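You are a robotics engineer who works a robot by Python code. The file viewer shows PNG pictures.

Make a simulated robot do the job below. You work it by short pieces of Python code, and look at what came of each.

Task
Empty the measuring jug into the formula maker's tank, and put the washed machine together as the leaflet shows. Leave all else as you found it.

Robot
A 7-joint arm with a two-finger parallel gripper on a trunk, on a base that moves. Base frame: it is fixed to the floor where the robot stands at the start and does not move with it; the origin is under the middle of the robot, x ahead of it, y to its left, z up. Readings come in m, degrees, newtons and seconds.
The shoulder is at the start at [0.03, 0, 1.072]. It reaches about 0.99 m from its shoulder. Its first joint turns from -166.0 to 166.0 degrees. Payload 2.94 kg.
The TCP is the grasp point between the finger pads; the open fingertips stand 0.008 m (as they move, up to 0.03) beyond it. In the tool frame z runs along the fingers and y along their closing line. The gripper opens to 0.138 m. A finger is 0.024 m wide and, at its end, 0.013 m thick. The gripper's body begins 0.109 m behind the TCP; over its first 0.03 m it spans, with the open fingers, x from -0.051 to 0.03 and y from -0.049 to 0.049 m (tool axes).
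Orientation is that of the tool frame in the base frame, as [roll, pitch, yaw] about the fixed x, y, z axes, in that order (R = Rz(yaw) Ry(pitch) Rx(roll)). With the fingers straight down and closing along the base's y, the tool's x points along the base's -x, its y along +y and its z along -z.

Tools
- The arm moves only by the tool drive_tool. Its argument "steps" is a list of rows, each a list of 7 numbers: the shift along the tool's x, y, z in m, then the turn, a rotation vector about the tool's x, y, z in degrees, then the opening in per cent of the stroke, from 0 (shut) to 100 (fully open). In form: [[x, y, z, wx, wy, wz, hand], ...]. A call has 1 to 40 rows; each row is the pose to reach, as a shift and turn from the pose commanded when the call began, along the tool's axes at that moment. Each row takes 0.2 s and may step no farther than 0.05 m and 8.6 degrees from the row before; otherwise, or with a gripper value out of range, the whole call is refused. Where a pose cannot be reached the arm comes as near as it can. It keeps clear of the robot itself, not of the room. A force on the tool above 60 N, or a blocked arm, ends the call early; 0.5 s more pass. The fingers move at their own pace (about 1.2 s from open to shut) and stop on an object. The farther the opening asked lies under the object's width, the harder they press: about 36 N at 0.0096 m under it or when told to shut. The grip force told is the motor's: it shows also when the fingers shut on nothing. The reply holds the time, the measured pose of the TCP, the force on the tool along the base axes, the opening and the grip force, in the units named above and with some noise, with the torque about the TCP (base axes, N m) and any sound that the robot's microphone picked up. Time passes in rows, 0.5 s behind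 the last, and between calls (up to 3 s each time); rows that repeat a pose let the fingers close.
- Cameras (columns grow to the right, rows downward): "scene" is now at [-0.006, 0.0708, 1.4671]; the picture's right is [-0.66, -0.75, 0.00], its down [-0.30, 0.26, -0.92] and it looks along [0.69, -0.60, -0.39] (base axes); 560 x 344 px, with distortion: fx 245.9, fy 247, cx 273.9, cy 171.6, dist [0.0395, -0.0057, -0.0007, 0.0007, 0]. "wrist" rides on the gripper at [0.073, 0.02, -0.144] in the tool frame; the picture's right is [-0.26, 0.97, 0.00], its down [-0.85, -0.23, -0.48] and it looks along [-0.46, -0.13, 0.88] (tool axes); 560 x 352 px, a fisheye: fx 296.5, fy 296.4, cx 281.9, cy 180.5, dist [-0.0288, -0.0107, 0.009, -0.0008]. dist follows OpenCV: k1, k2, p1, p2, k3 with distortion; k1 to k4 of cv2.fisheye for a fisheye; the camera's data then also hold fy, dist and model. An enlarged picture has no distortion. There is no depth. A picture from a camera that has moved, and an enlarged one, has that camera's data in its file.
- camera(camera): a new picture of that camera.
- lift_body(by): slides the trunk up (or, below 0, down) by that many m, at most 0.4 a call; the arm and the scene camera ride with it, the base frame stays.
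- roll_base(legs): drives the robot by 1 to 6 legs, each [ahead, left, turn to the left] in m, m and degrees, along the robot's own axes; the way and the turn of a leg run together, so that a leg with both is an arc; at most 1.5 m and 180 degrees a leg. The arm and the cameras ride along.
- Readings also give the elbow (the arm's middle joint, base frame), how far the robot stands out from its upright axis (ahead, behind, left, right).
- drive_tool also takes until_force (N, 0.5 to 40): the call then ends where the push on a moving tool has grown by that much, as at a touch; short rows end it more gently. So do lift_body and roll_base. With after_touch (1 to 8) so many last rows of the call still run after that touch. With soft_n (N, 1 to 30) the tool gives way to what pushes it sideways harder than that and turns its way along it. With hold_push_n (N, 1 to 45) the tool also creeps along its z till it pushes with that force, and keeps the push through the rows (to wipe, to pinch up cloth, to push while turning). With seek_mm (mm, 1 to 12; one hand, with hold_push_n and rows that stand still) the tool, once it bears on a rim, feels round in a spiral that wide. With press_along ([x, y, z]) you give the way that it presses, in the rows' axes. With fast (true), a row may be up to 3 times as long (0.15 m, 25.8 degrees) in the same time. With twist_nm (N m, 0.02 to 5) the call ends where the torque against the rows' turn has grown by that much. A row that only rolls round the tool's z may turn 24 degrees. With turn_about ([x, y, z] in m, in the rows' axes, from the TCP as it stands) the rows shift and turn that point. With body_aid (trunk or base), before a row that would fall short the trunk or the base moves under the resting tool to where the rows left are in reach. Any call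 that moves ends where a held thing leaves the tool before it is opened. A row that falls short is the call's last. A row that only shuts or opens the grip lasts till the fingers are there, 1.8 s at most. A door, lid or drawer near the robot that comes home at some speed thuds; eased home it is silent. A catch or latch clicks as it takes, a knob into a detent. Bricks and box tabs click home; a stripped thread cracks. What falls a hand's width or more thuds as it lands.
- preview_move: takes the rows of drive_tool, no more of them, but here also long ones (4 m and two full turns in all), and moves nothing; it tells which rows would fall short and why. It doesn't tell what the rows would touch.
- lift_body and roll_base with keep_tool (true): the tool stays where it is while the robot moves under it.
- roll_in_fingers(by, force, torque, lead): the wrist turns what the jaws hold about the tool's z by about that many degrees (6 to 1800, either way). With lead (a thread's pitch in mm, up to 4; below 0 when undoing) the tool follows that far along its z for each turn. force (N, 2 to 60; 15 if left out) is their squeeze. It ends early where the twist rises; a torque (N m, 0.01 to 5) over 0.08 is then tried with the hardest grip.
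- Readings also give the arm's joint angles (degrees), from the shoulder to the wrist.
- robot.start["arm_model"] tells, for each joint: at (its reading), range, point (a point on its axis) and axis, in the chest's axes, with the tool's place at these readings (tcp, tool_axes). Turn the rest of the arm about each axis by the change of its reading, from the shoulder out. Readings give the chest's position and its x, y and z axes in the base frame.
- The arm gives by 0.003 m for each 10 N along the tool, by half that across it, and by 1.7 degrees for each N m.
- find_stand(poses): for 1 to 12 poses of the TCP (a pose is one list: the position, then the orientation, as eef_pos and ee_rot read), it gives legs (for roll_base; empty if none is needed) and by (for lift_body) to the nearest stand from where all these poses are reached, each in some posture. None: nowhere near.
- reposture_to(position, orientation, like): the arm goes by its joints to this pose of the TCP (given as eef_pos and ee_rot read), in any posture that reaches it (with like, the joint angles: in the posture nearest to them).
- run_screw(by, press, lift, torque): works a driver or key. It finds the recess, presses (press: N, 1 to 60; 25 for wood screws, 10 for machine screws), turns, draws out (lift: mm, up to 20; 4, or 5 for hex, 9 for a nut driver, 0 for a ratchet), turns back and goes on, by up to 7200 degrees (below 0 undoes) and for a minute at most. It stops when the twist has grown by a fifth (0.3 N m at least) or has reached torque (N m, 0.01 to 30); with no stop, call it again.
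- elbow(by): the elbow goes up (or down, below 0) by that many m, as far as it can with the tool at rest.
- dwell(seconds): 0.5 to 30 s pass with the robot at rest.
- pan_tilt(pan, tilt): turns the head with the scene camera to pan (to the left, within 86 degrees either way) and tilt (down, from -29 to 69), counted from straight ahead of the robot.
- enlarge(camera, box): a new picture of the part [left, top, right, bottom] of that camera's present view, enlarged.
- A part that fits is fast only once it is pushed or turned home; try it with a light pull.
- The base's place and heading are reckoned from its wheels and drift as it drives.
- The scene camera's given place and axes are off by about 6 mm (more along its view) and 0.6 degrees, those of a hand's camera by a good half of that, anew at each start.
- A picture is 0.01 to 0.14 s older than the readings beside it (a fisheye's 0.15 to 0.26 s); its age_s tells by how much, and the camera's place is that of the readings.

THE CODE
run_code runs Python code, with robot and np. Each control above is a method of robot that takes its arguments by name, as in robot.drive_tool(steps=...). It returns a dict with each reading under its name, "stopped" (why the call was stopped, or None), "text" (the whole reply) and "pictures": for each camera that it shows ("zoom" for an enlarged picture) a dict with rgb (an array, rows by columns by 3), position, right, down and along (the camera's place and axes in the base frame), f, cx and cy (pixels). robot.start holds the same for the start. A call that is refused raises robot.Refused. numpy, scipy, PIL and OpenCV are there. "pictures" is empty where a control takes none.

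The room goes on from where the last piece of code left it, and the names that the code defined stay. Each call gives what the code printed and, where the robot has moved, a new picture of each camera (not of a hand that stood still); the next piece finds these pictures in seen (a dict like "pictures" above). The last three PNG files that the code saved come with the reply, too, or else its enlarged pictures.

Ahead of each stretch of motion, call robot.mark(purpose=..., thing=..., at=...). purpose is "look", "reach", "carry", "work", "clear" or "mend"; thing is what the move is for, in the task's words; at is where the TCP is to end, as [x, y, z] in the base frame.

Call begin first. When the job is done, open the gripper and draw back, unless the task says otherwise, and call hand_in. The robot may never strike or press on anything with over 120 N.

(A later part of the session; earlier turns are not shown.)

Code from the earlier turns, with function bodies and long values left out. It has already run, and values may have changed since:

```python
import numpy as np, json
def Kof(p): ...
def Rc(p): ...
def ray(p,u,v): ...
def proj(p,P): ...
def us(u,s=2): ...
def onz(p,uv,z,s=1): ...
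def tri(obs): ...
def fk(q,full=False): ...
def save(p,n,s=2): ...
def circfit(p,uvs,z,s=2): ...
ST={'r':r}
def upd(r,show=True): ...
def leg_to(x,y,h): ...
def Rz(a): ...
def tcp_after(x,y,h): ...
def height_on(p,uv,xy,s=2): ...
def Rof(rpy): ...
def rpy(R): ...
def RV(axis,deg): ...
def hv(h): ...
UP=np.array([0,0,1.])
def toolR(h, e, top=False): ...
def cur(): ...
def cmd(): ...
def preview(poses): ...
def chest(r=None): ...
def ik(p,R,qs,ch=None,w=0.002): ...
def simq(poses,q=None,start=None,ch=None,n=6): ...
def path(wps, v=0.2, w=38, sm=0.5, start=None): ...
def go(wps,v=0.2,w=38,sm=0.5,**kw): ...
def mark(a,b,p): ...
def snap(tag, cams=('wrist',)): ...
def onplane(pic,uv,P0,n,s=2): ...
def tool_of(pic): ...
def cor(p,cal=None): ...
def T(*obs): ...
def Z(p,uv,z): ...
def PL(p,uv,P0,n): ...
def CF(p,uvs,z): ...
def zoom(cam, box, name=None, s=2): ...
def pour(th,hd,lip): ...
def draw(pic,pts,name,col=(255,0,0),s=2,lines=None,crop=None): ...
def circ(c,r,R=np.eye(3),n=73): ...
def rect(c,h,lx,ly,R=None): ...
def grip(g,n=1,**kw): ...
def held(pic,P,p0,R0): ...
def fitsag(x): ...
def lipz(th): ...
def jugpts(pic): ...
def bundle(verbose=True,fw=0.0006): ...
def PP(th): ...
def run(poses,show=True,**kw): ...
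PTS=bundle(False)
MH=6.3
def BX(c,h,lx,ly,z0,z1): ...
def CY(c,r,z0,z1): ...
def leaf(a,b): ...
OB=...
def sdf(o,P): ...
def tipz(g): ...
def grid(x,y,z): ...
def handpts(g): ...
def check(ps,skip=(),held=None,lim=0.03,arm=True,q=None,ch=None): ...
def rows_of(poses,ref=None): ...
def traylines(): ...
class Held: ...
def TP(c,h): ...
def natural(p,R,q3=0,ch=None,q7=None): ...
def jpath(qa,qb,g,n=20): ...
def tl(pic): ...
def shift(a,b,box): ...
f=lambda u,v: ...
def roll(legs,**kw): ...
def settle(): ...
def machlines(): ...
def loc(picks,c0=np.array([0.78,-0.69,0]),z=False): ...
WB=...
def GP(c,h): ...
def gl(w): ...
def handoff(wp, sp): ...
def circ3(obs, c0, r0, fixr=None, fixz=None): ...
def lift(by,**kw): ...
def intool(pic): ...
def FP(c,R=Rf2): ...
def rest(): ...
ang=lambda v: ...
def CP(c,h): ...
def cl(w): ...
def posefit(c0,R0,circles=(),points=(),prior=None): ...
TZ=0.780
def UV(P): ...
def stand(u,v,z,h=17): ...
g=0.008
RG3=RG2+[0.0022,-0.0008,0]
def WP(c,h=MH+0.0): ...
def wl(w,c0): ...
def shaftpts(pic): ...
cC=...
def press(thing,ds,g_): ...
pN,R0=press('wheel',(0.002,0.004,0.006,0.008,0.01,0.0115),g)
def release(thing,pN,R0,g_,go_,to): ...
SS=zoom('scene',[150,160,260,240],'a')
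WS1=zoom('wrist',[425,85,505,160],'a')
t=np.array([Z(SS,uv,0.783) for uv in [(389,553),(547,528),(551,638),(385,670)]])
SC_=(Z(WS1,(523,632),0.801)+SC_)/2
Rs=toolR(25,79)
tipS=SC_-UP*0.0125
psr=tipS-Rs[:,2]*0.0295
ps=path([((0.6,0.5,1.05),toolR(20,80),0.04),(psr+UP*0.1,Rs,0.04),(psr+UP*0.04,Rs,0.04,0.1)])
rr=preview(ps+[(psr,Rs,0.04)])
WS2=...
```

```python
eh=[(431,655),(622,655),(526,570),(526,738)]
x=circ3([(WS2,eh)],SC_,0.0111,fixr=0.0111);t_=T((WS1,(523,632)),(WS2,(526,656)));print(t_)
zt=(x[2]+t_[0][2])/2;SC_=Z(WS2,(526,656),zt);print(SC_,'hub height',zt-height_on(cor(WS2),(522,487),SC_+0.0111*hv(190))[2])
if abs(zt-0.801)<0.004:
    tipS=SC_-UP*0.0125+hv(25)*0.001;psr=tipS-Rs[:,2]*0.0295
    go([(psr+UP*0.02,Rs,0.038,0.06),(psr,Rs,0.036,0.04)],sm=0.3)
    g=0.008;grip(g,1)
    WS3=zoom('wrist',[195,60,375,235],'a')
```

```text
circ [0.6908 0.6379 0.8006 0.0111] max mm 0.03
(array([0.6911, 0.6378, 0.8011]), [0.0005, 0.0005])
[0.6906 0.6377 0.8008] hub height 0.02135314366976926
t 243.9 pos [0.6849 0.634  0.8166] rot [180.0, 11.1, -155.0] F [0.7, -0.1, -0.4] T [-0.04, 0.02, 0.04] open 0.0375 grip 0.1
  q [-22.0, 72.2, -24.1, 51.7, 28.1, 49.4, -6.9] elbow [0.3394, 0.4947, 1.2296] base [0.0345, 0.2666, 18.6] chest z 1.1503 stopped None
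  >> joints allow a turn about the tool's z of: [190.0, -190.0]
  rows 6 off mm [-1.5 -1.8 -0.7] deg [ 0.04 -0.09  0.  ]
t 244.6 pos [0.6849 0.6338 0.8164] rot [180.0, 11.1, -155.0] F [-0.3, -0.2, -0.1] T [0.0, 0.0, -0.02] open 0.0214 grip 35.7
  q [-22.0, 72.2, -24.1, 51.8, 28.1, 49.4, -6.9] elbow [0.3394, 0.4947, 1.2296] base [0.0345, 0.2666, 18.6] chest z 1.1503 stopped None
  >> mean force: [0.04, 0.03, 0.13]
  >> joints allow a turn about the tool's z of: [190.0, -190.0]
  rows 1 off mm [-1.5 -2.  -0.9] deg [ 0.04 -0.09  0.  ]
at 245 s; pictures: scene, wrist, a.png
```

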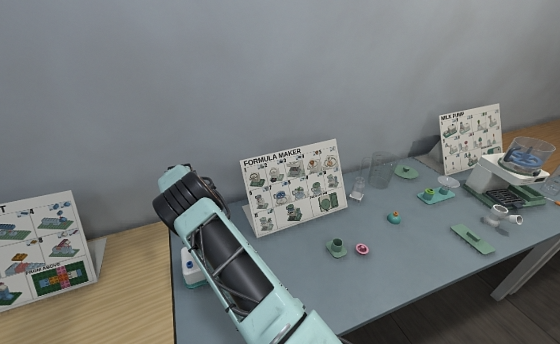

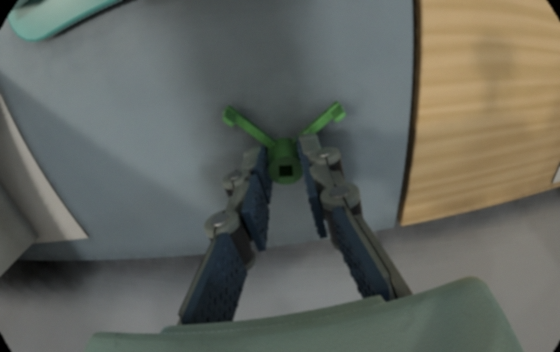

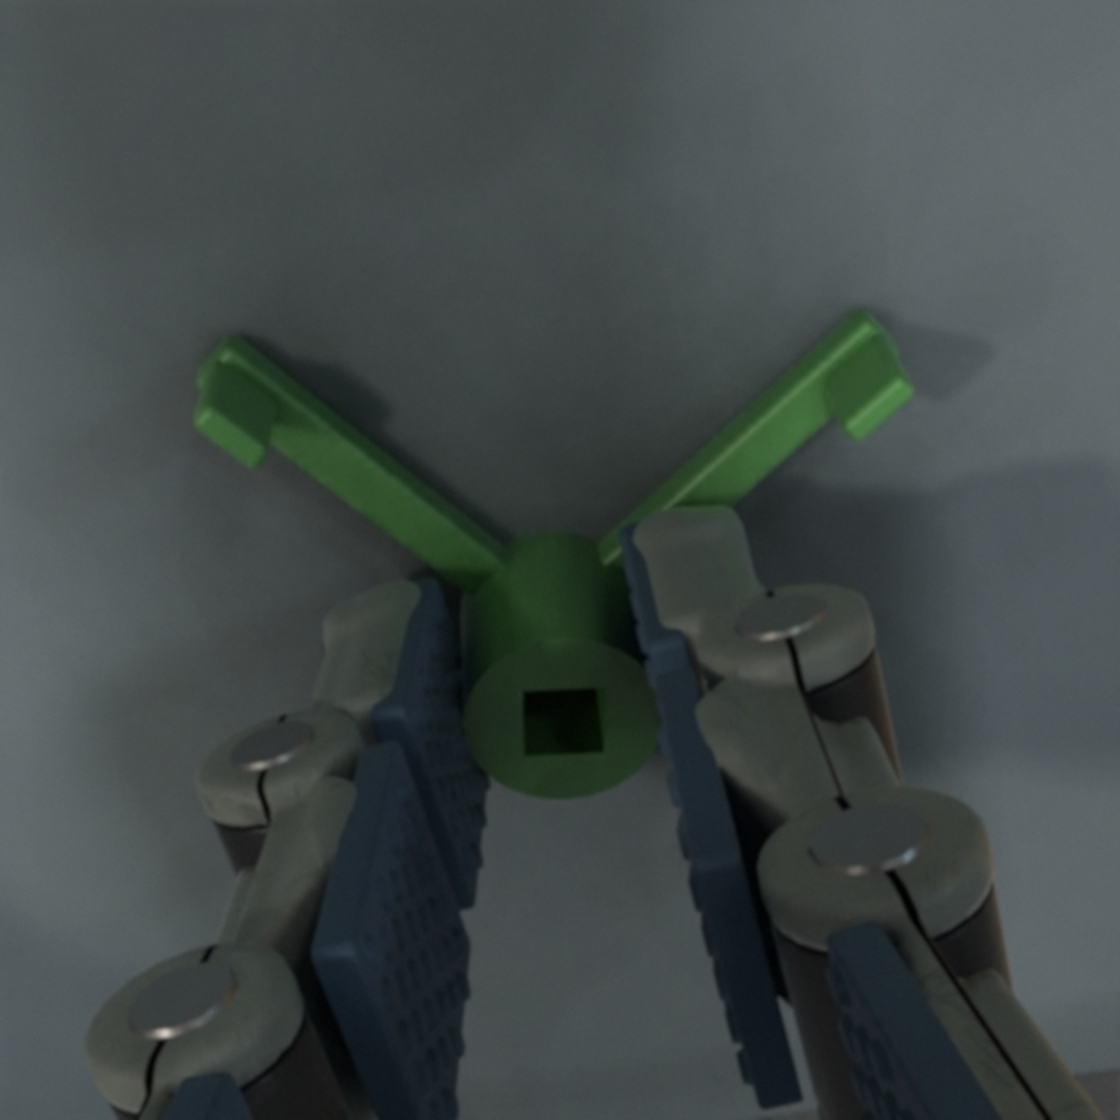

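```python
cS=SC_-UP*0.021
feat=[((209,369),(229,436),0.015),((819,341),(880,406),0.015),((486,624),(523,691),0.021),((564,621),(602,687),0.021),((566,688),(604,752),0.021),((489,691),(525,756),0.021),((209,287),(233,340),0.003),((811,264),(866,313),0.003)]
P2=np.array([Z(WS2,a,cS[2]+h) for a,b,h in feat]);sy=ang(P2[1]-P2[0])-45;print(sy,ang(P2[3]-P2[2])-45,np.linalg.norm((P2-cS)[:,:2],axis=1))
mpS=(P2-cS)@Rz(sy)
c3,R3=posefit(cS,Rz(sy),[],[(WS3,P,f_[1]) for P,f_ in zip(mpS,feat)],prior=[1e-4]*3+[0.03,0.03,1e-4])
HS=Held(c3,0,*tool_of(WS3));HS.R=tool_of(WS3)[1].T@R3;print(HS.c)
mark('carry','stirrer',RG3+UP*0.1)
ps=path([(psr+UP*0.05,Rs,g,0.1),(psr+UP*0.15-hv(25)*0.03,Rs,g),((0.55,0.5,1.135),toolR(15,79),g)]);check(ps,held=(0.022,HS.pts(circ([0,0,0],0.05,n=9))),skip=('table',),lim=0.05)
run(ps,show=False)
roll([[0,-0.93,0]]);settle()
SM3=zoom('scene',[270,150,400,275]);draw(SM3,[WB(PTS[k]) for k in ('lrail','rrail','sFL','sFR','dot','lc','t8','t2')]+[cC+UP*0.092],'a')
WM4=zoom('wrist',[20,40,220,240]);draw(WM4,[WB(PTS[k]) for k in ('lrail','rrail','sFL','sFR','dot','lc','pump')]+[cC+UP*0.092],'b',lines=[circ(cC+UP*0.104,0.058)])
```

```text
56.10191850762213 55.40023998718708 [0.0466 0.0468 0.0063 0.0062 0.0064 0.0063 0.0503 0.0505]
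pose [0.6905 0.6365 0.7791] axis tilt deg [-0.0893 -0.0506] yaw 56.0 max mm 0.32
[ 0.0012 -0.0002  0.0366]
rows 14 near {'motor': (0.0291, 4)}
  ik err 0.0 q end [-37.  21. -38.  91.  14.  61.  -0.] min [-37.  21. -38.  50.  14.  50.  -7.] max [-22.  72. -24.  91.  28.  61.  -0.]
t 256.4 pos [ 0.8552 -0.4245  1.1349] rot [-180.0, 11.0, -164.4] F [0.2, -0.2, -0.2] T [0.02, -0.01, -0.01] open 0.0214 grip 36.1
  q [-35.9, 20.5, -37.3, 92.0, 13.0, 61.0, -0.6] elbow [0.4783, -0.533, 1.4793] base [0.3438, -0.6558, 19.0] chest z 1.1505 stopped None
at 256 s; pictures: scene, wrist, a.png, b.png
```

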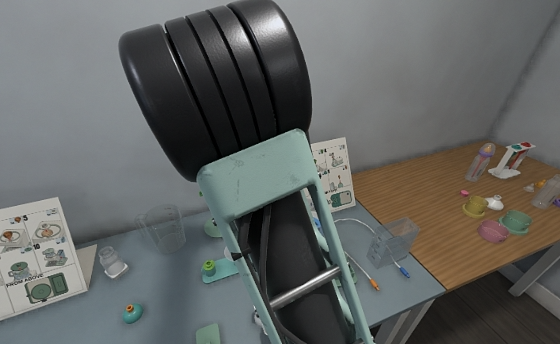

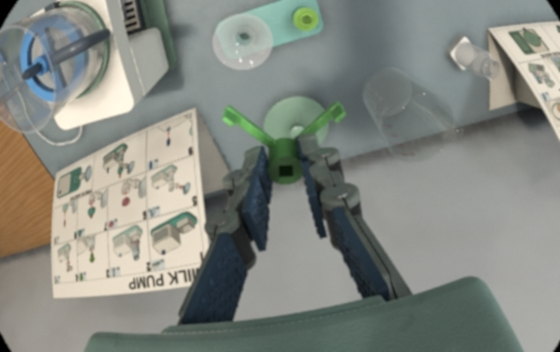

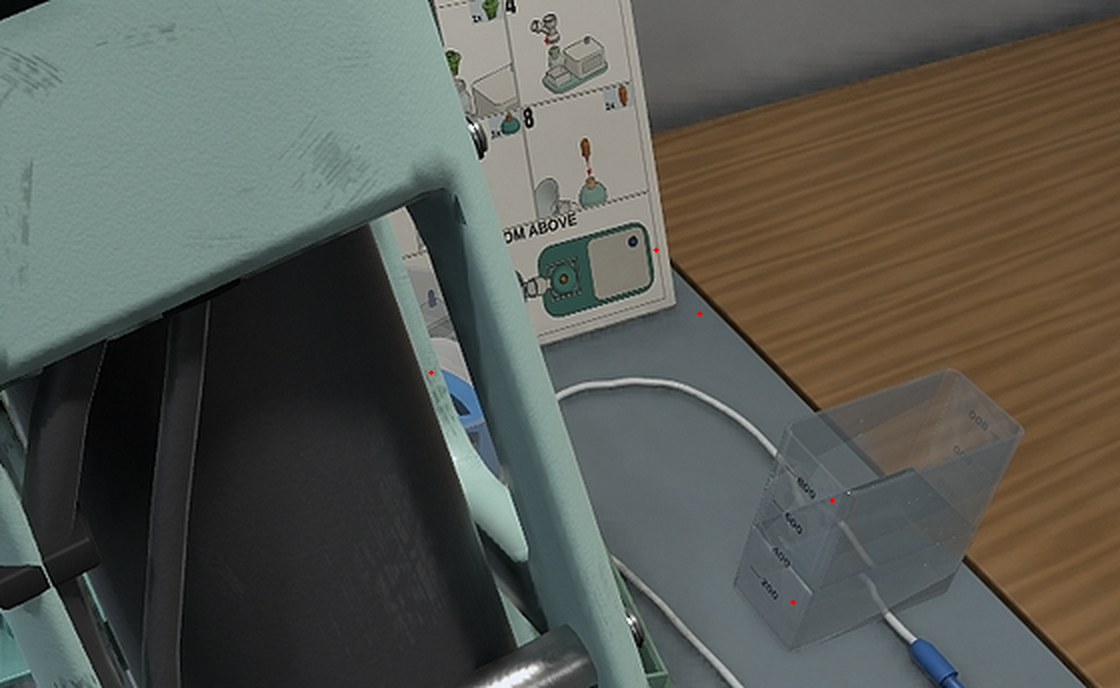

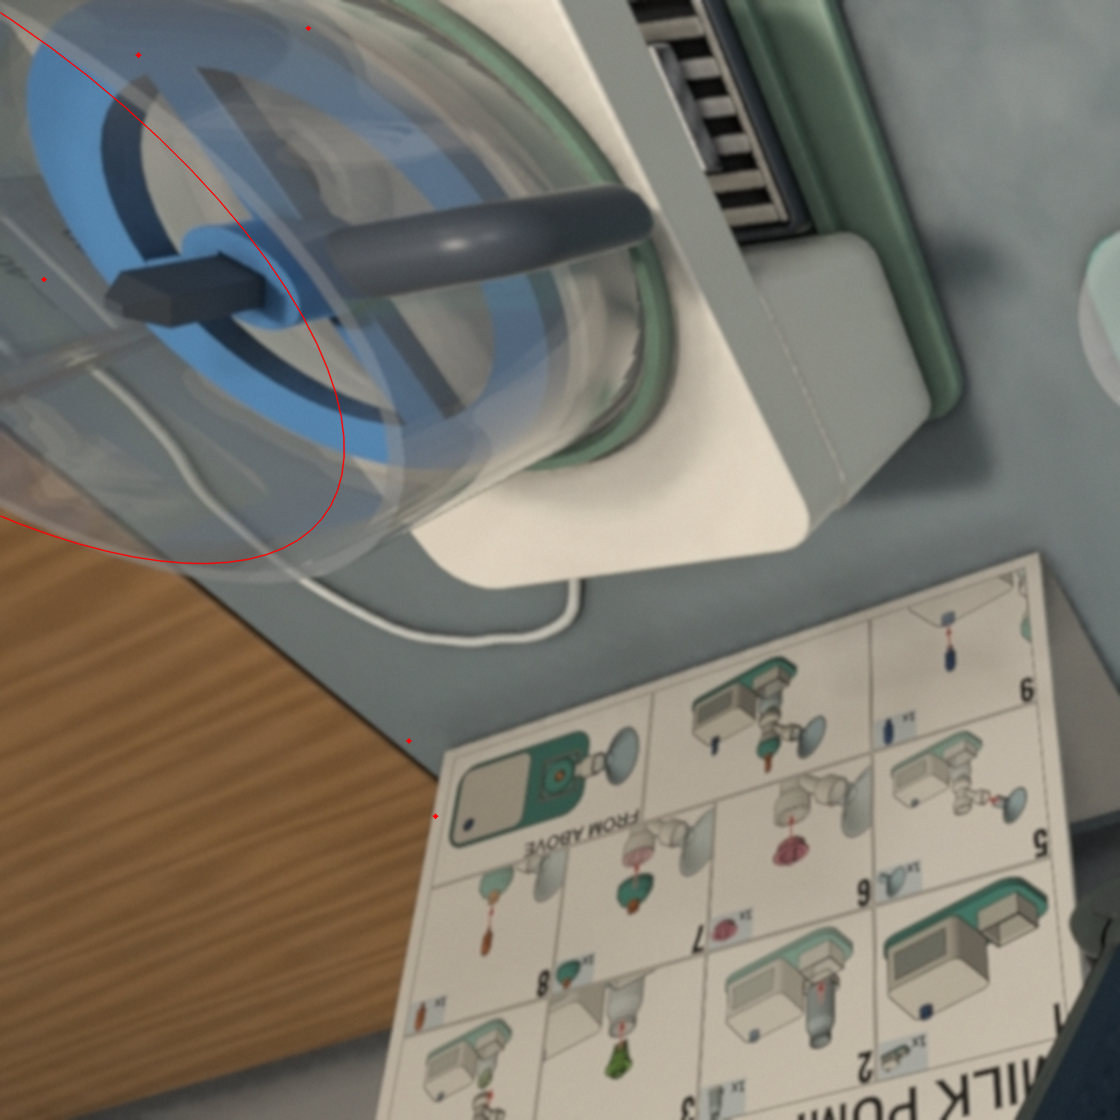

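```python
PTS['tip']=np.array([0.7856,-0.6867,1.043])
WF_,dF=loc([(SM3,'dot',(633,241)),(SM3,'lc',(675,303)),(SM3,'t8',(806,488)),(SM3,'t2',(769,589)),(WM4,'dot',(468,824)),(WM4,'lc',(445,750)),(WM4,'tip',(110,302))])
def moveOB(Wf,dh,names):
    for n in names:
        o=OB[n];OB[n]=('b',Wf(o[1]),Rz(dh)@o[2],o[3]) if o[0]=='b' else ('c',Wf(o[1]),o[2],o[3])
moveOB(WF_,dF,list(OB))
cC=WF_([0.7856,-0.6867,0.951]);MH2=MH+dF+0.4;hS=MH2;print(cC)
def SP(c,h=None): return (*HS.tool(c,hS if h is None else h),g)
Spts=HS.pts(circ([0,0,0],0.05,n=9))
wps=[SP(cC+[0.005,0.06,0.145],hS+8),SP(cC+UP*0.135)+(0.12,),SP(cC+UP*0.112)+(0.05,)]
ps=path(wps,v=0.17);check(ps,held=(0.022,Spts));run(ps);rest();settle()
WS4=zoom('wrist',[195,40,375,220]);c,R=HS.at(*tool_of(WS4))
draw(WS4,c+mpS@R.T,'a',lines=[circ(cC+UP*0.104,0.058),circ(cC+UP*0.040,0.053),rect(cC+UP*0.0605,MH2+45,0.008,0.008)])
```

```text
loc [0.0055 0.0125 1.0944 0.    ] [1.6 2.1 0.6 0.9 1.9 1.5 1. ]
[ 0.791 -0.674  0.951]
rows 14 near {'cont': (0.008, 13), 'chandle': (0.0218, 13)}
  ik err 0.0 q end [-32.   3. -53. 118.  -2.  50.  23.] min [-38.   0. -53.  93.  -5.  50.   0.] max [-32.  20. -38. 118.  13.  61.  25.]
t 259.5 pos [ 0.7851 -0.6737  1.0991] rot [179.8, 10.9, 156.5] F [0.1, -0.6, -0.2] T [0.0, -0.01, 0.0] open 0.0214 grip 35.5
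  q [-30.1, 2.5, -51.4, 117.9, -2.5, 50.4, 22.6] elbow [0.4176, -0.6346, 1.5092] base [0.3437, -0.6557, 19.0] chest z 1.1505 stopped None
  >> joints allow a turn about the tool's z of: [210.0, -190.0]
  rows 14 off mm [-0.8 -2.1 -0.1] deg [ 0.18 -0.13 -0.2 ]
at 260 s; pictures: scene, wrist, a.png
```

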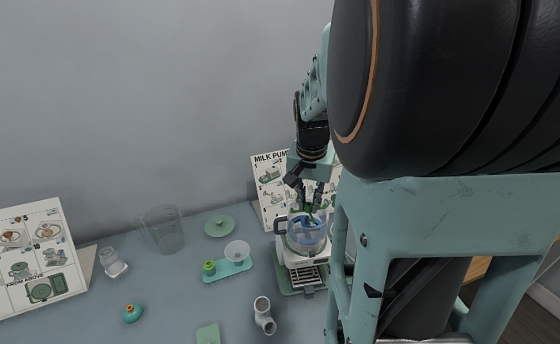

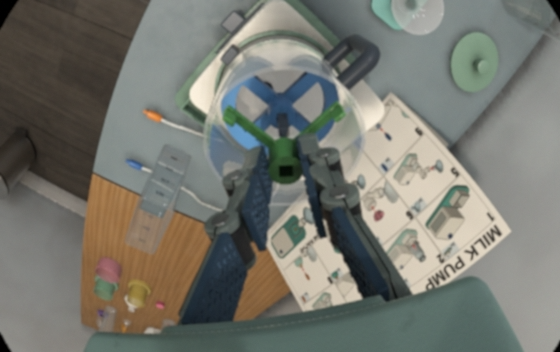

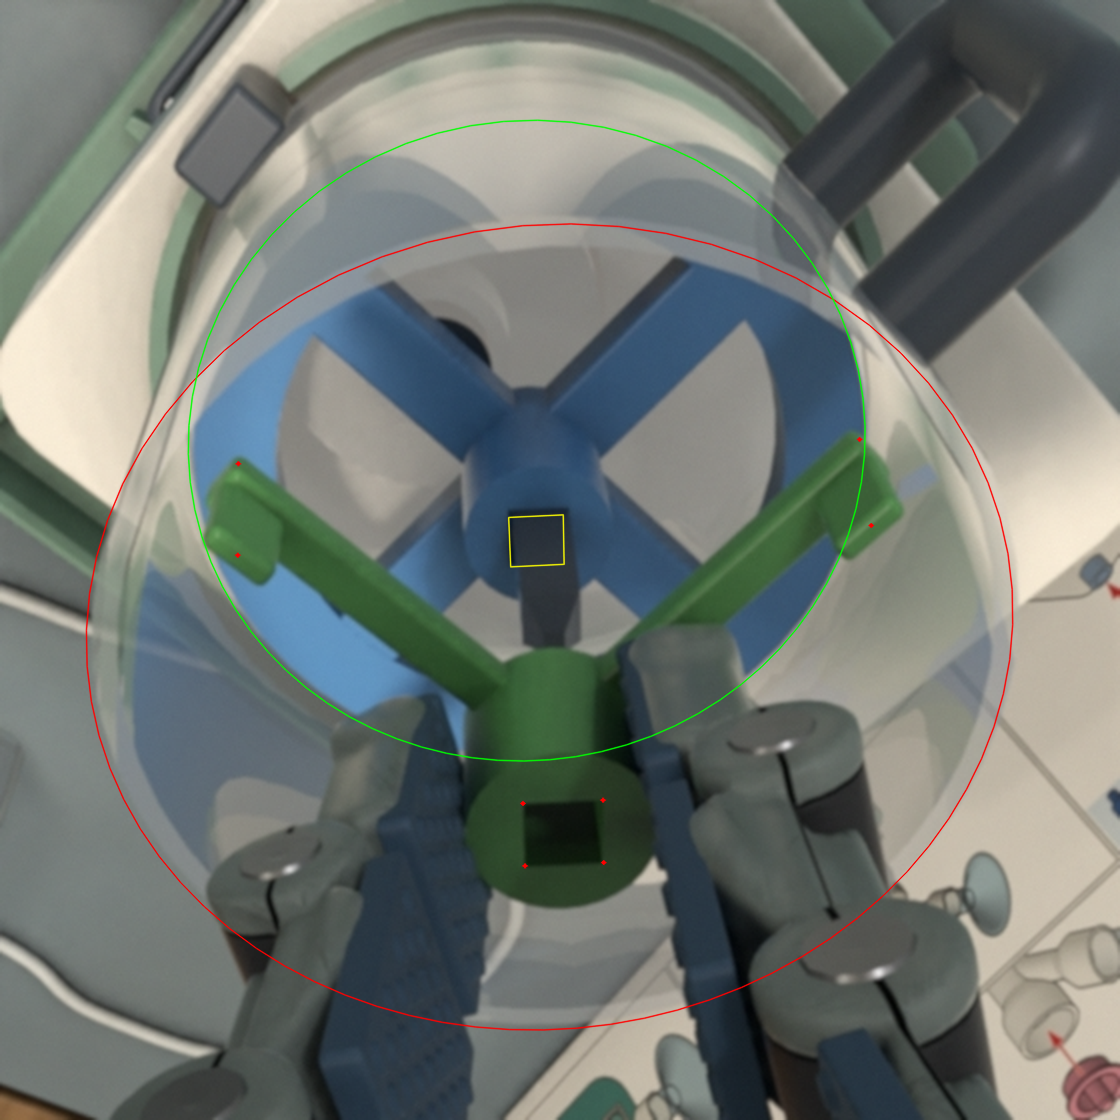

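```python
cC,RC=posefit(cC,Rz(MH2),[(WS4,0.104,0.058,[(90,645),(1011,610),(560,217),(545,1022)])],[(WS4,[0,0,0.0605],(539,535))],prior=[1e-4,1e-4,0.1,10,10,1])
wy=ang(Z(WS4,(746,321),cC[2]+0.04)-Z(WS4,(314,336),cC[2]+0.04))-45
c,R=HS.at(*tool_of(WS4));print((cC-c)*1000,wy,rpy(R),ang(Z(WS4,(569,508),1.011)-Z(WS4,(510,510),1.011))-45)
hS=wy
go([SP(cC+UP*0.107)+(0.012,),SP(cC+UP*0.098)+(0.018,)],sm=0.2,until_force=3)
WS5=zoom('wrist',[225,70,345,190]);c,R=HS.at(*tool_of(WS5));print((c-cC)*1000)
draw(WS5,None,'a',lines=[rect(np.r_[c[:2],cC[2]+0.0605],rpy(R)[2]+45,0.0088,0.0088)])
SS5=zoom('scene',[275,185,335,262],'b')
```

```text
pose [ 0.7911 -0.6737  0.9496] axis tilt deg [-0. -0.] yaw 7.8 max mm 0.14
[   0.3876    1.0866 -112.9659] 7.248875870127939 [0.0535 0.0561 7.7436] 6.973583092949944
t 261.7 pos [ 0.7841 -0.6697  1.0839] rot [180.0, 10.8, 156.2] F [1.0, -0.1, -0.4] T [-0.02, -0.01, 0.0] open 0.0214 grip 35.7
  q [-29.6, 4.2, -51.1, 119.3, -0.9, 47.9, 22.2] elbow [0.4216, -0.6293, 1.5069] base [0.3437, -0.6557, 19.0] chest z 1.1505 stopped None
  >> joints allow a turn about the tool's z of: [210.0, -190.0]
  rows 6 off mm [-1.9  1.5  0.1] deg [0.04 0.04 0.01]
[ 0.6427  1.8478 97.8869]
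at 262 s; pictures: scene, wrist, a.png, b.png
```

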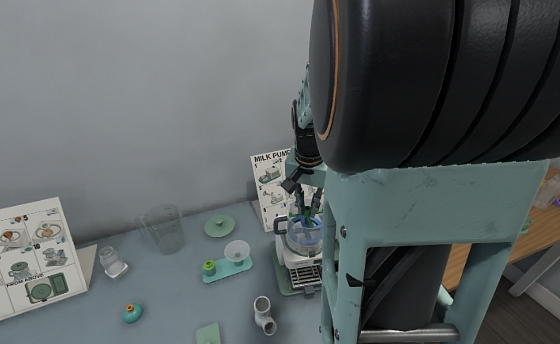

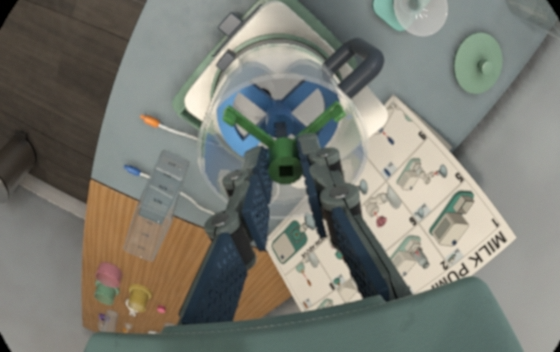

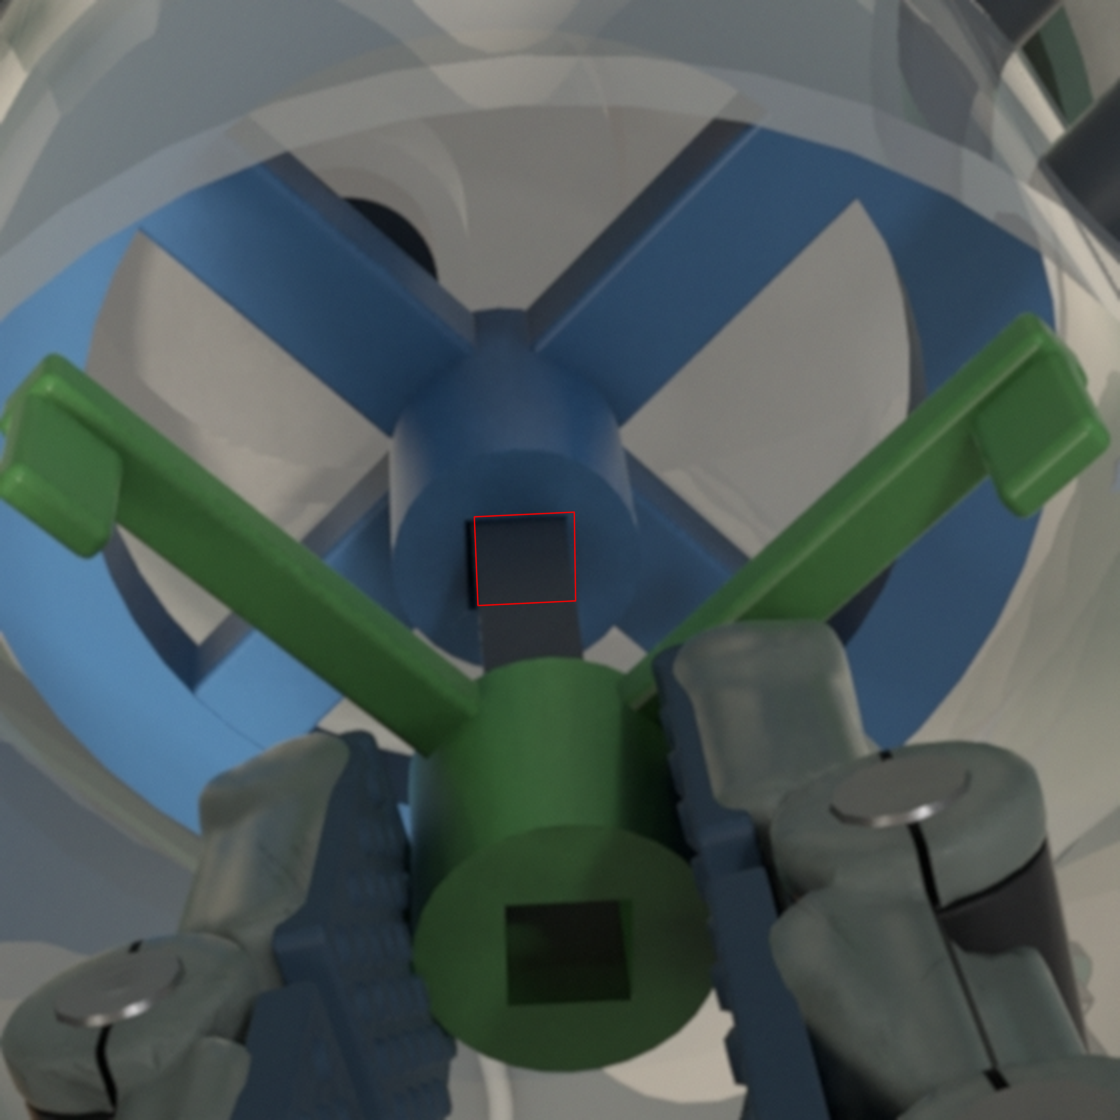

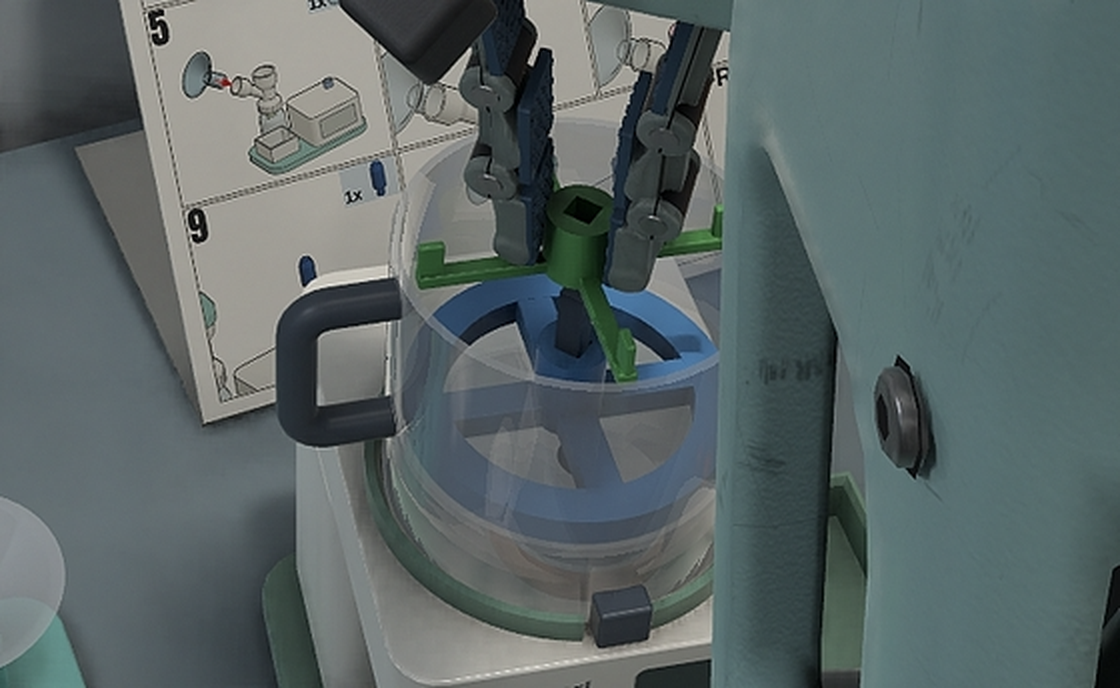

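```python
p0,R0=cmd()
mark('carry','stirrer',p0-UP*0.038)
go([(p0-UP*0.042,R0,g,0.022)],sm=0.2,until_force=7,soft_n=2)
print(HS.at(*cur())[0]-cC)
```

```text
t 264.4 pos [ 0.7878 -0.6718  1.0494] rot [180.0, 10.8, 156.1] F [0.2, 0.5, 1.1] T [-0.01, -0.01, -0.03] open 0.0214 grip 35.3
  q [-26.7, 8.8, -49.9, 122.2, 4.4, 42.0, 17.6] elbow [0.4447, -0.6102, 1.5022] base [0.3438, -0.6557, 19.0] chest z 1.1504 stopped stopped in row 11: the force on the tool changed by as much as was asked; the commanded pose now lies on the row's line, as far along as the tool got
  >> joints allow a turn about the tool's z of: [210.0, -190.0]
  >> stopped in row 11: the force on the tool changed by as much as was asked; the commanded pose now lies on the row's line, as far along as the tool got
[ 0.0018 -0.0006  0.0636]
at 264 s; pictures: scene, wrist
```

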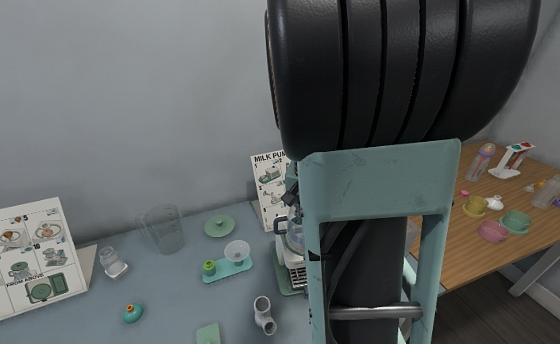

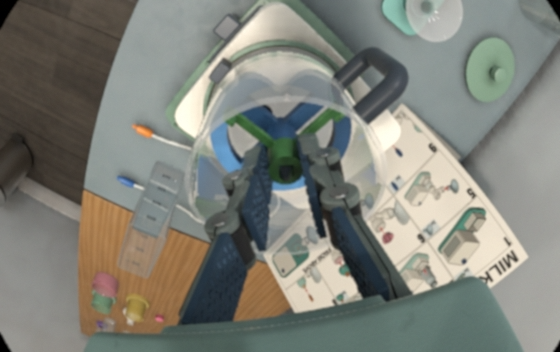

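```python
z=zoom('wrist',[200,70,380,200],'st_a')
```

```text
at 264 s; pictures: st_a.png
```

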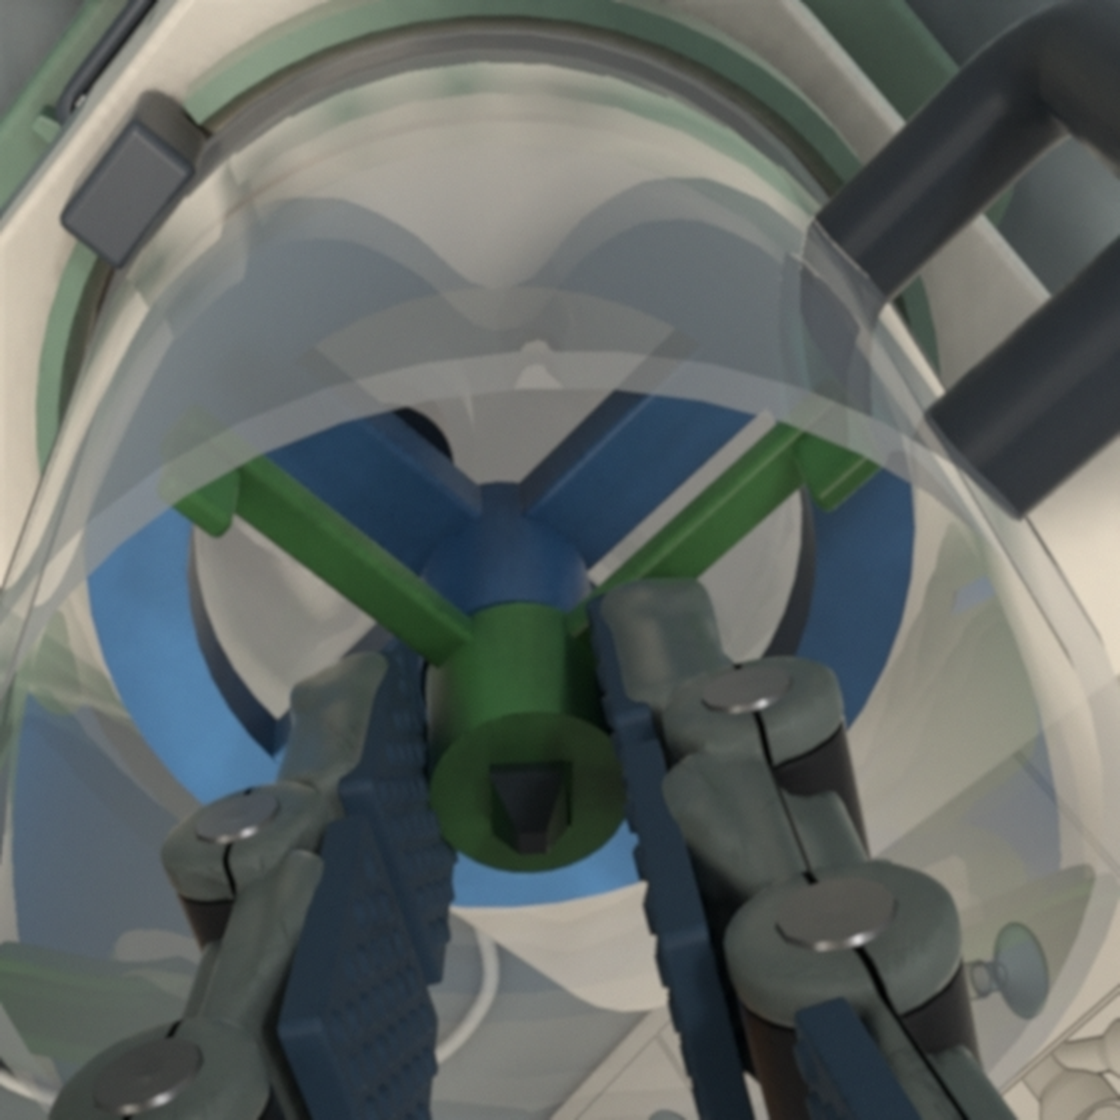

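```python
pN,R0=press('stirrer',(0.002,0.004,0.006,0.008,0.01,0.012),g)
print(HS.at(*cur())[0]-cC)
z=zoom('wrist',[200,70,380,200],'st_b')
```

```text
t 265.9 pos [ 0.787  -0.6716  1.0475] rot [179.7, 11.5, 156.0] F [-3.5, 2.0, 26.0] T [-0.11, -0.11, -0.06] open 0.0214 grip 35.5
  q [-26.8, 8.8, -49.8, 122.7, 4.4, 40.8, 17.8] elbow [0.4447, -0.6102, 1.5022] base [0.3437, -0.6557, 19.0] chest z 1.1505 stopped None
  >> joints allow a turn about the tool's z of: [210.0, -200.0]
  rows 6 off mm [-0.7 -0.6 11.1] deg [ 0.01 -0.78 -0.02]
[ 0.0015 -0.0004  0.0618]
at 266 s; pictures: scene, wrist, st_b.png
```

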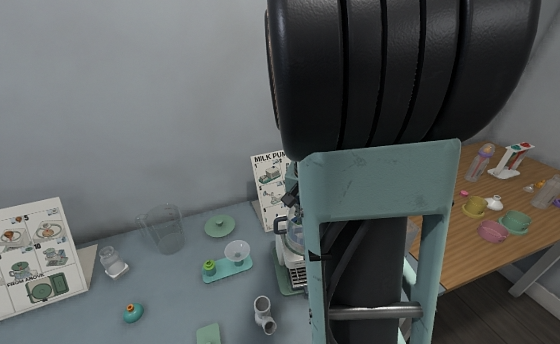

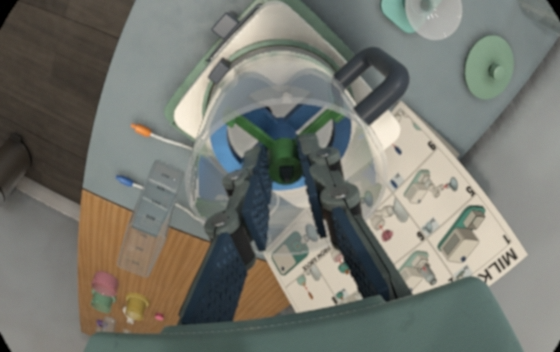

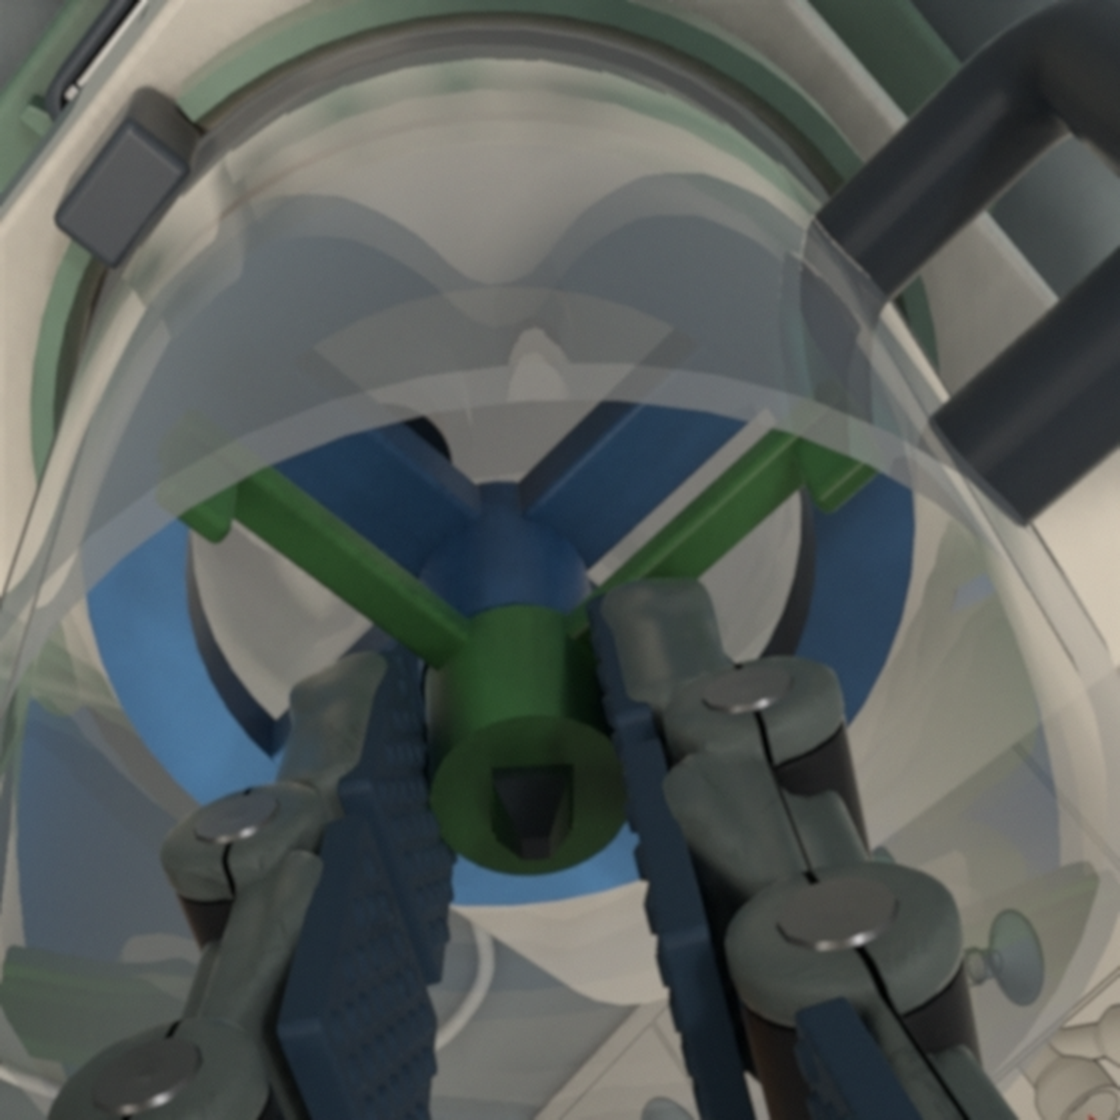

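```python
zl1=zoom('wrist',[445,25,535,115],'lid_w')
zl2=zoom('scene',[190,195,250,255],'lid_s')
K=WF_(PTS['knob']);print(K)
```

```text
[ 1.0056 -0.377   0.8141]
at 266 s; pictures: lid_w.png, lid_s.png
```

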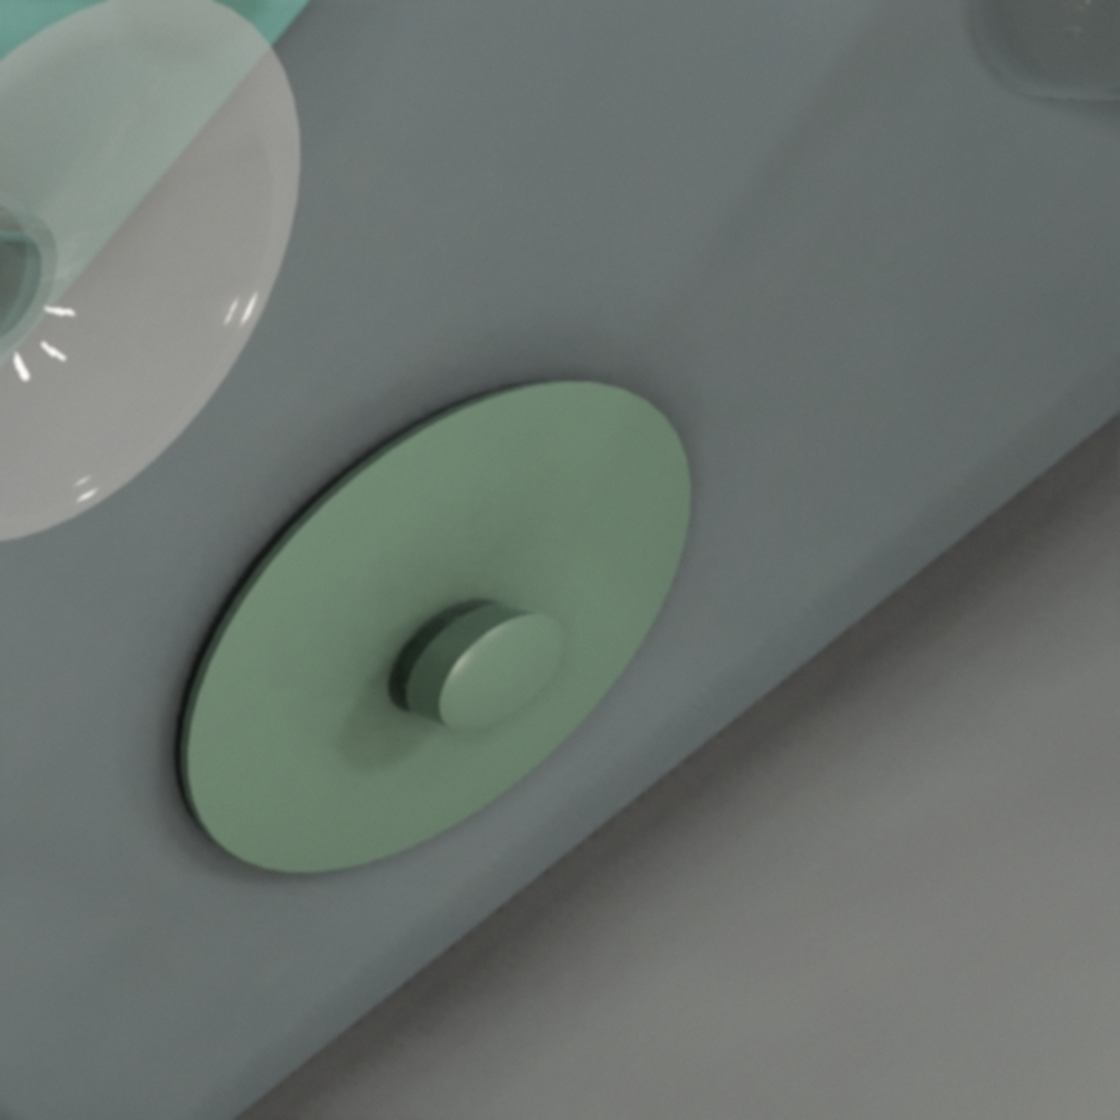

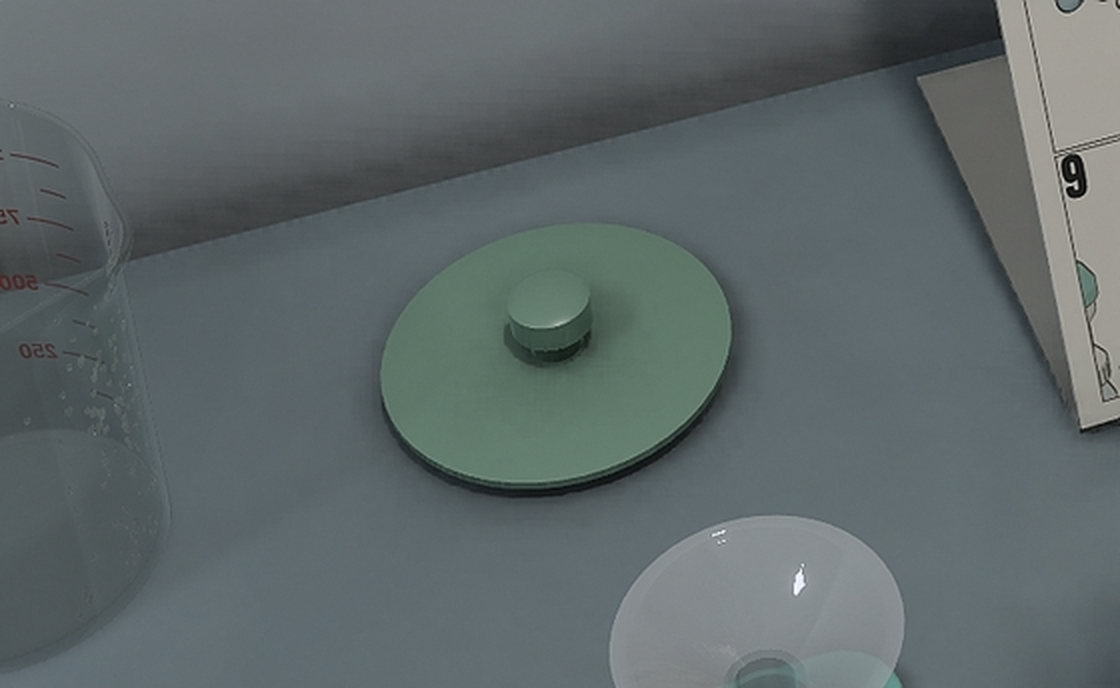

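```python
Lw=[(580,381),(660,411),(691,490),(660,614),(560,742),(430,838),(305,872),(220,843),(188,755),(230,620),(330,497),(450,412)]
Ls=[(590,223),(690,253),(731,325),(690,415),(600,468),(520,481),(430,456),(381,378),(420,291),(500,240)]
xl=circ3([(zl1,Lw),(zl2,Ls)],[K[0],K[1],0.794],0.059)
Kw=[(535,613),(564,640),(540,694),(470,730),(440,704),(470,645)]
Ks=[(555,269),(590,292),(575,318),(545,328),(508,304),(525,277)]
xk=circ3([(zl1,Kw),(zl2,Ks)],K,0.0125)
print('knob under edge',height_on(cor(zl2),(552,350),xk[:2]-0.0135*hv(np.degrees(np.arctan2(*(xk[:2]-zl2['position'][:2])[::-1])))[:2]))
for k,v in OB.items(): print(k,v)
```

```text
circ [ 1.002  -0.3801  0.7976  0.059 ] max mm 0.6
circ [ 1.0017 -0.3802  0.8213  0.0138] max mm 0.67
knob under edge [ 0.9881 -0.3814  0.8103]
table ('b', array([ 0.7082, -0.0842,  0.7665]), array([[ 0.9505, -0.3106,  0.    ],
       [ 0.3106,  0.9505,  0.    ],
       [ 0.    ,  0.    ,  1.    ]]), array([0.315 , 2.    , 0.0165]))
wall ('b', array([1.0381, 0.3392, 1.    ]), array([[ 0.9505, -0.3106,  0.    ],
       [ 0.3106,  0.9505,  0.    ],
       [ 0.    ,  0.    ,  1.    ]]), array([0.1, 2.5, 1. ]))
mbase ('b', array([ 0.795 , -0.7187,  0.791 ]), array([[ 0.9917, -0.1287,  0.    ],
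       [ 0.1287,  0.9917,  0.    ],
       [ 0.    ,  0.    ,  1.    ]]), array([0.085 , 0.1225, 0.008 ]))
col ('b', array([ 0.8417, -0.6673,  0.867 ]), array([[ 0.9917, -0.1287,  0.    ],
       [ 0.1287,  0.9917,  0.    ],
       [ 0.    ,  0.    ,  1.    ]]), array([0.033, 0.07 , 0.084]))
head ('b', array([ 0.7981, -0.6729,  0.938 ]), array([[ 0.9917, -0.1287,  0.    ],
       [ 0.1287,  0.9917,  0.    ],
       [ 0.    ,  0.    ,  1.    ]]), array([0.0775, 0.07  , 0.021 ]))
pump ('c', array([ 0.6555, -0.5436,  0.8205]), 0.024, 0.03749999999999998)
spout ('b', array([ 0.6181, -0.5556,  0.8425]), array([[ 0.945 , -0.3271,  0.    ],
       [ 0.3271,  0.945 ,  0.    ],
       [ 0.    ,  0.    ,  1.    ]]), array([0.03  , 0.015 , 0.0275]))
tank ('b', array([ 0.8308, -0.9791,  0.858 ]), array([[ 0.3271,  0.945 ,  0.    ],
       [-0.945 ,  0.3271,  0.    ],
       [ 0.    ,  0.    ,  1.    ]]), array([0.064 , 0.0275, 0.075 ]))
cont ('c', array([ 0.7911, -0.6713,  1.003 ]), 0.0585, 0.05199999999999999)
chandle ('b', array([ 0.781 , -0.594 ,  1.0105]), array([[-0.1287, -0.9917,  0.    ],
       [ 0.9917, -0.1287,  0.    ],
       [ 0.    ,  0.    ,  1.    ]]), array([0.02  , 0.006 , 0.0335]))
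bottle ('c', array([ 0.8309, -0.0695,  0.836 ]), 0.024, 0.05299999999999999)
jug ('c', array([ 0.9416, -0.2099,  0.8555]), 0.06, 0.07250000000000001)
leaf1 ('b', array([0.7439, 0.226 , 0.91  ]), array([[ 0.8639, -0.3669,  0.3451],
       [ 0.3407,  0.9303,  0.1361],
       [-0.3709,  0.    ,  0.9287]]), array([0.004 , 0.2092, 0.14  ]))
leaf2 ('b', array([ 1.085 , -0.7422,  0.913 ]), array([[ 0.8941, -0.2705,  0.3571],
       [ 0.2512,  0.9627,  0.1003],
       [-0.3709,  0.    ,  0.9287]]), array([0.004 , 0.2103, 0.14  ]))
funnel ('c', array([0.5565, 0.1033, 0.801 ]), 0.02, 0.01899999999999996)
shield ('c', array([ 0.8316, -0.4715,  0.819 ]), 0.04, 0.035999999999999976)
valve ('c', array([ 0.8027, -0.3741,  0.8095]), 0.018, 0.026499999999999968)
bulb ('c', array([ 0.6707, -0.1646,  0.804 ]), 0.025, 0.020999999999999963)
motor ('b', array([0.5372, 0.538 , 0.8275]), array([[ 0.974 , -0.2266,  0.    ],
       [ 0.2266,  0.974 ,  0.    ],
       [ 0.    ,  0.    ,  1.    ]]), array([0.065 , 0.12  , 0.0475]))
tray ('b', array([ 0.7665, -0.6746,  0.808 ]), array([[ 0.9917, -0.1287,  0.    ],
       [ 0.1287,  0.9917,  0.    ],
       [ 0.    ,  0.    ,  1.    ]]), array([0.0435, 0.049 , 0.0095]))
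at 266 s; pictures: none, as the robot has not moved
```

```python
Kc=np.array([1.002,-0.380,0.8155]);RL=toolR(15,79)
pG=Kc-RL[:,2]*0.019
pn=np.r_[pN[:2],cur()[0][2]]
ST0=ST['g'];ST['g']=0.033
wps=[(pn+UP*0.075,R0,0.033,0.1),(np.array([0.86,-0.57,1.125]),toolR(-10,79),0.05),(np.array([0.985,-0.40,1.0]),RL,0.05),(pG+UP*0.05,RL,0.05,0.15)]
ps=path(wps,start=(pn,R0));ST['g']=ST0
check(ps[5:],lim=0.06)
check([(pG,RL,0.05)],lim=0.06)
```

```text
rows 15 near {'cont': (0.036, 0), 'chandle': (0.0516, 0)}
  ik err 0.0 q end [-17.  59. -23.  67.  24.  47.  -5.] min [-30.   6. -49.  67.   1.  47.  -5.] max [-17.  59. -23. 111.  24.  56.  20.]
rows 1 near {'table': (0.0196, 0)}
  ik err 0.0 q end [-13.  63. -16.  66.  19.  42.  -2.] min [-13.  63. -16.  66.  19.  42.  -2.] max [-13.  63. -16.  66.  19.  42.  -2.]
at 266 s; pictures: none, as the robot has not moved
```

```python
release('stirrer',pN,R0,g,0.033,pn+UP*0.075)
ps=path(wps)
run(ps[:4],show=False) if False else None
mark('reach','round lid',pG)
run(ps)
```

```text
t 271.3 pos [ 0.9965 -0.3806  0.8846] rot [-179.7, 11.2, -164.9] F [-0.3, 0.0, -0.4] T [0.01, -0.02, -0.01] open 0.05 grip 0.0
  q [-17.3, 58.5, -23.0, 68.1, 24.0, 46.6, -4.6] elbow [0.643, -0.4645, 1.3121] base [0.3437, -0.6557, 19.0] chest z 1.1519 stopped None
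  >> joints allow a turn about the tool's z of: [190.0, -210.0]
  rows 20 off mm [-2.   0.3  0.4] deg [-0.23 -0.27  0.04]
at 271 s; pictures: scene, wrist
```

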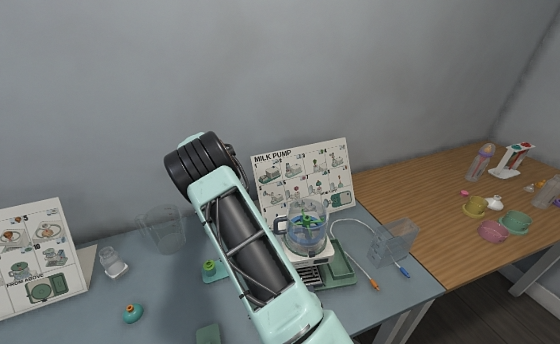

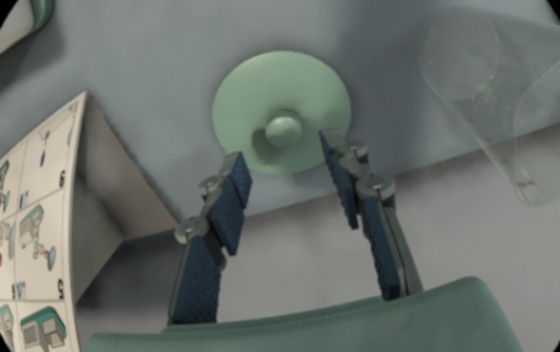

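```python
zl3=zoom('wrist',[200,35,365,190],'lid_w2')
zm=zoom('scene',[268,190,368,300],'mach_s')
zlf=zoom('scene',[0,195,95,320],'leaf_s')
```

```text
at 271 s; pictures: lid_w2.png, mach_s.png, leaf_s.png
```

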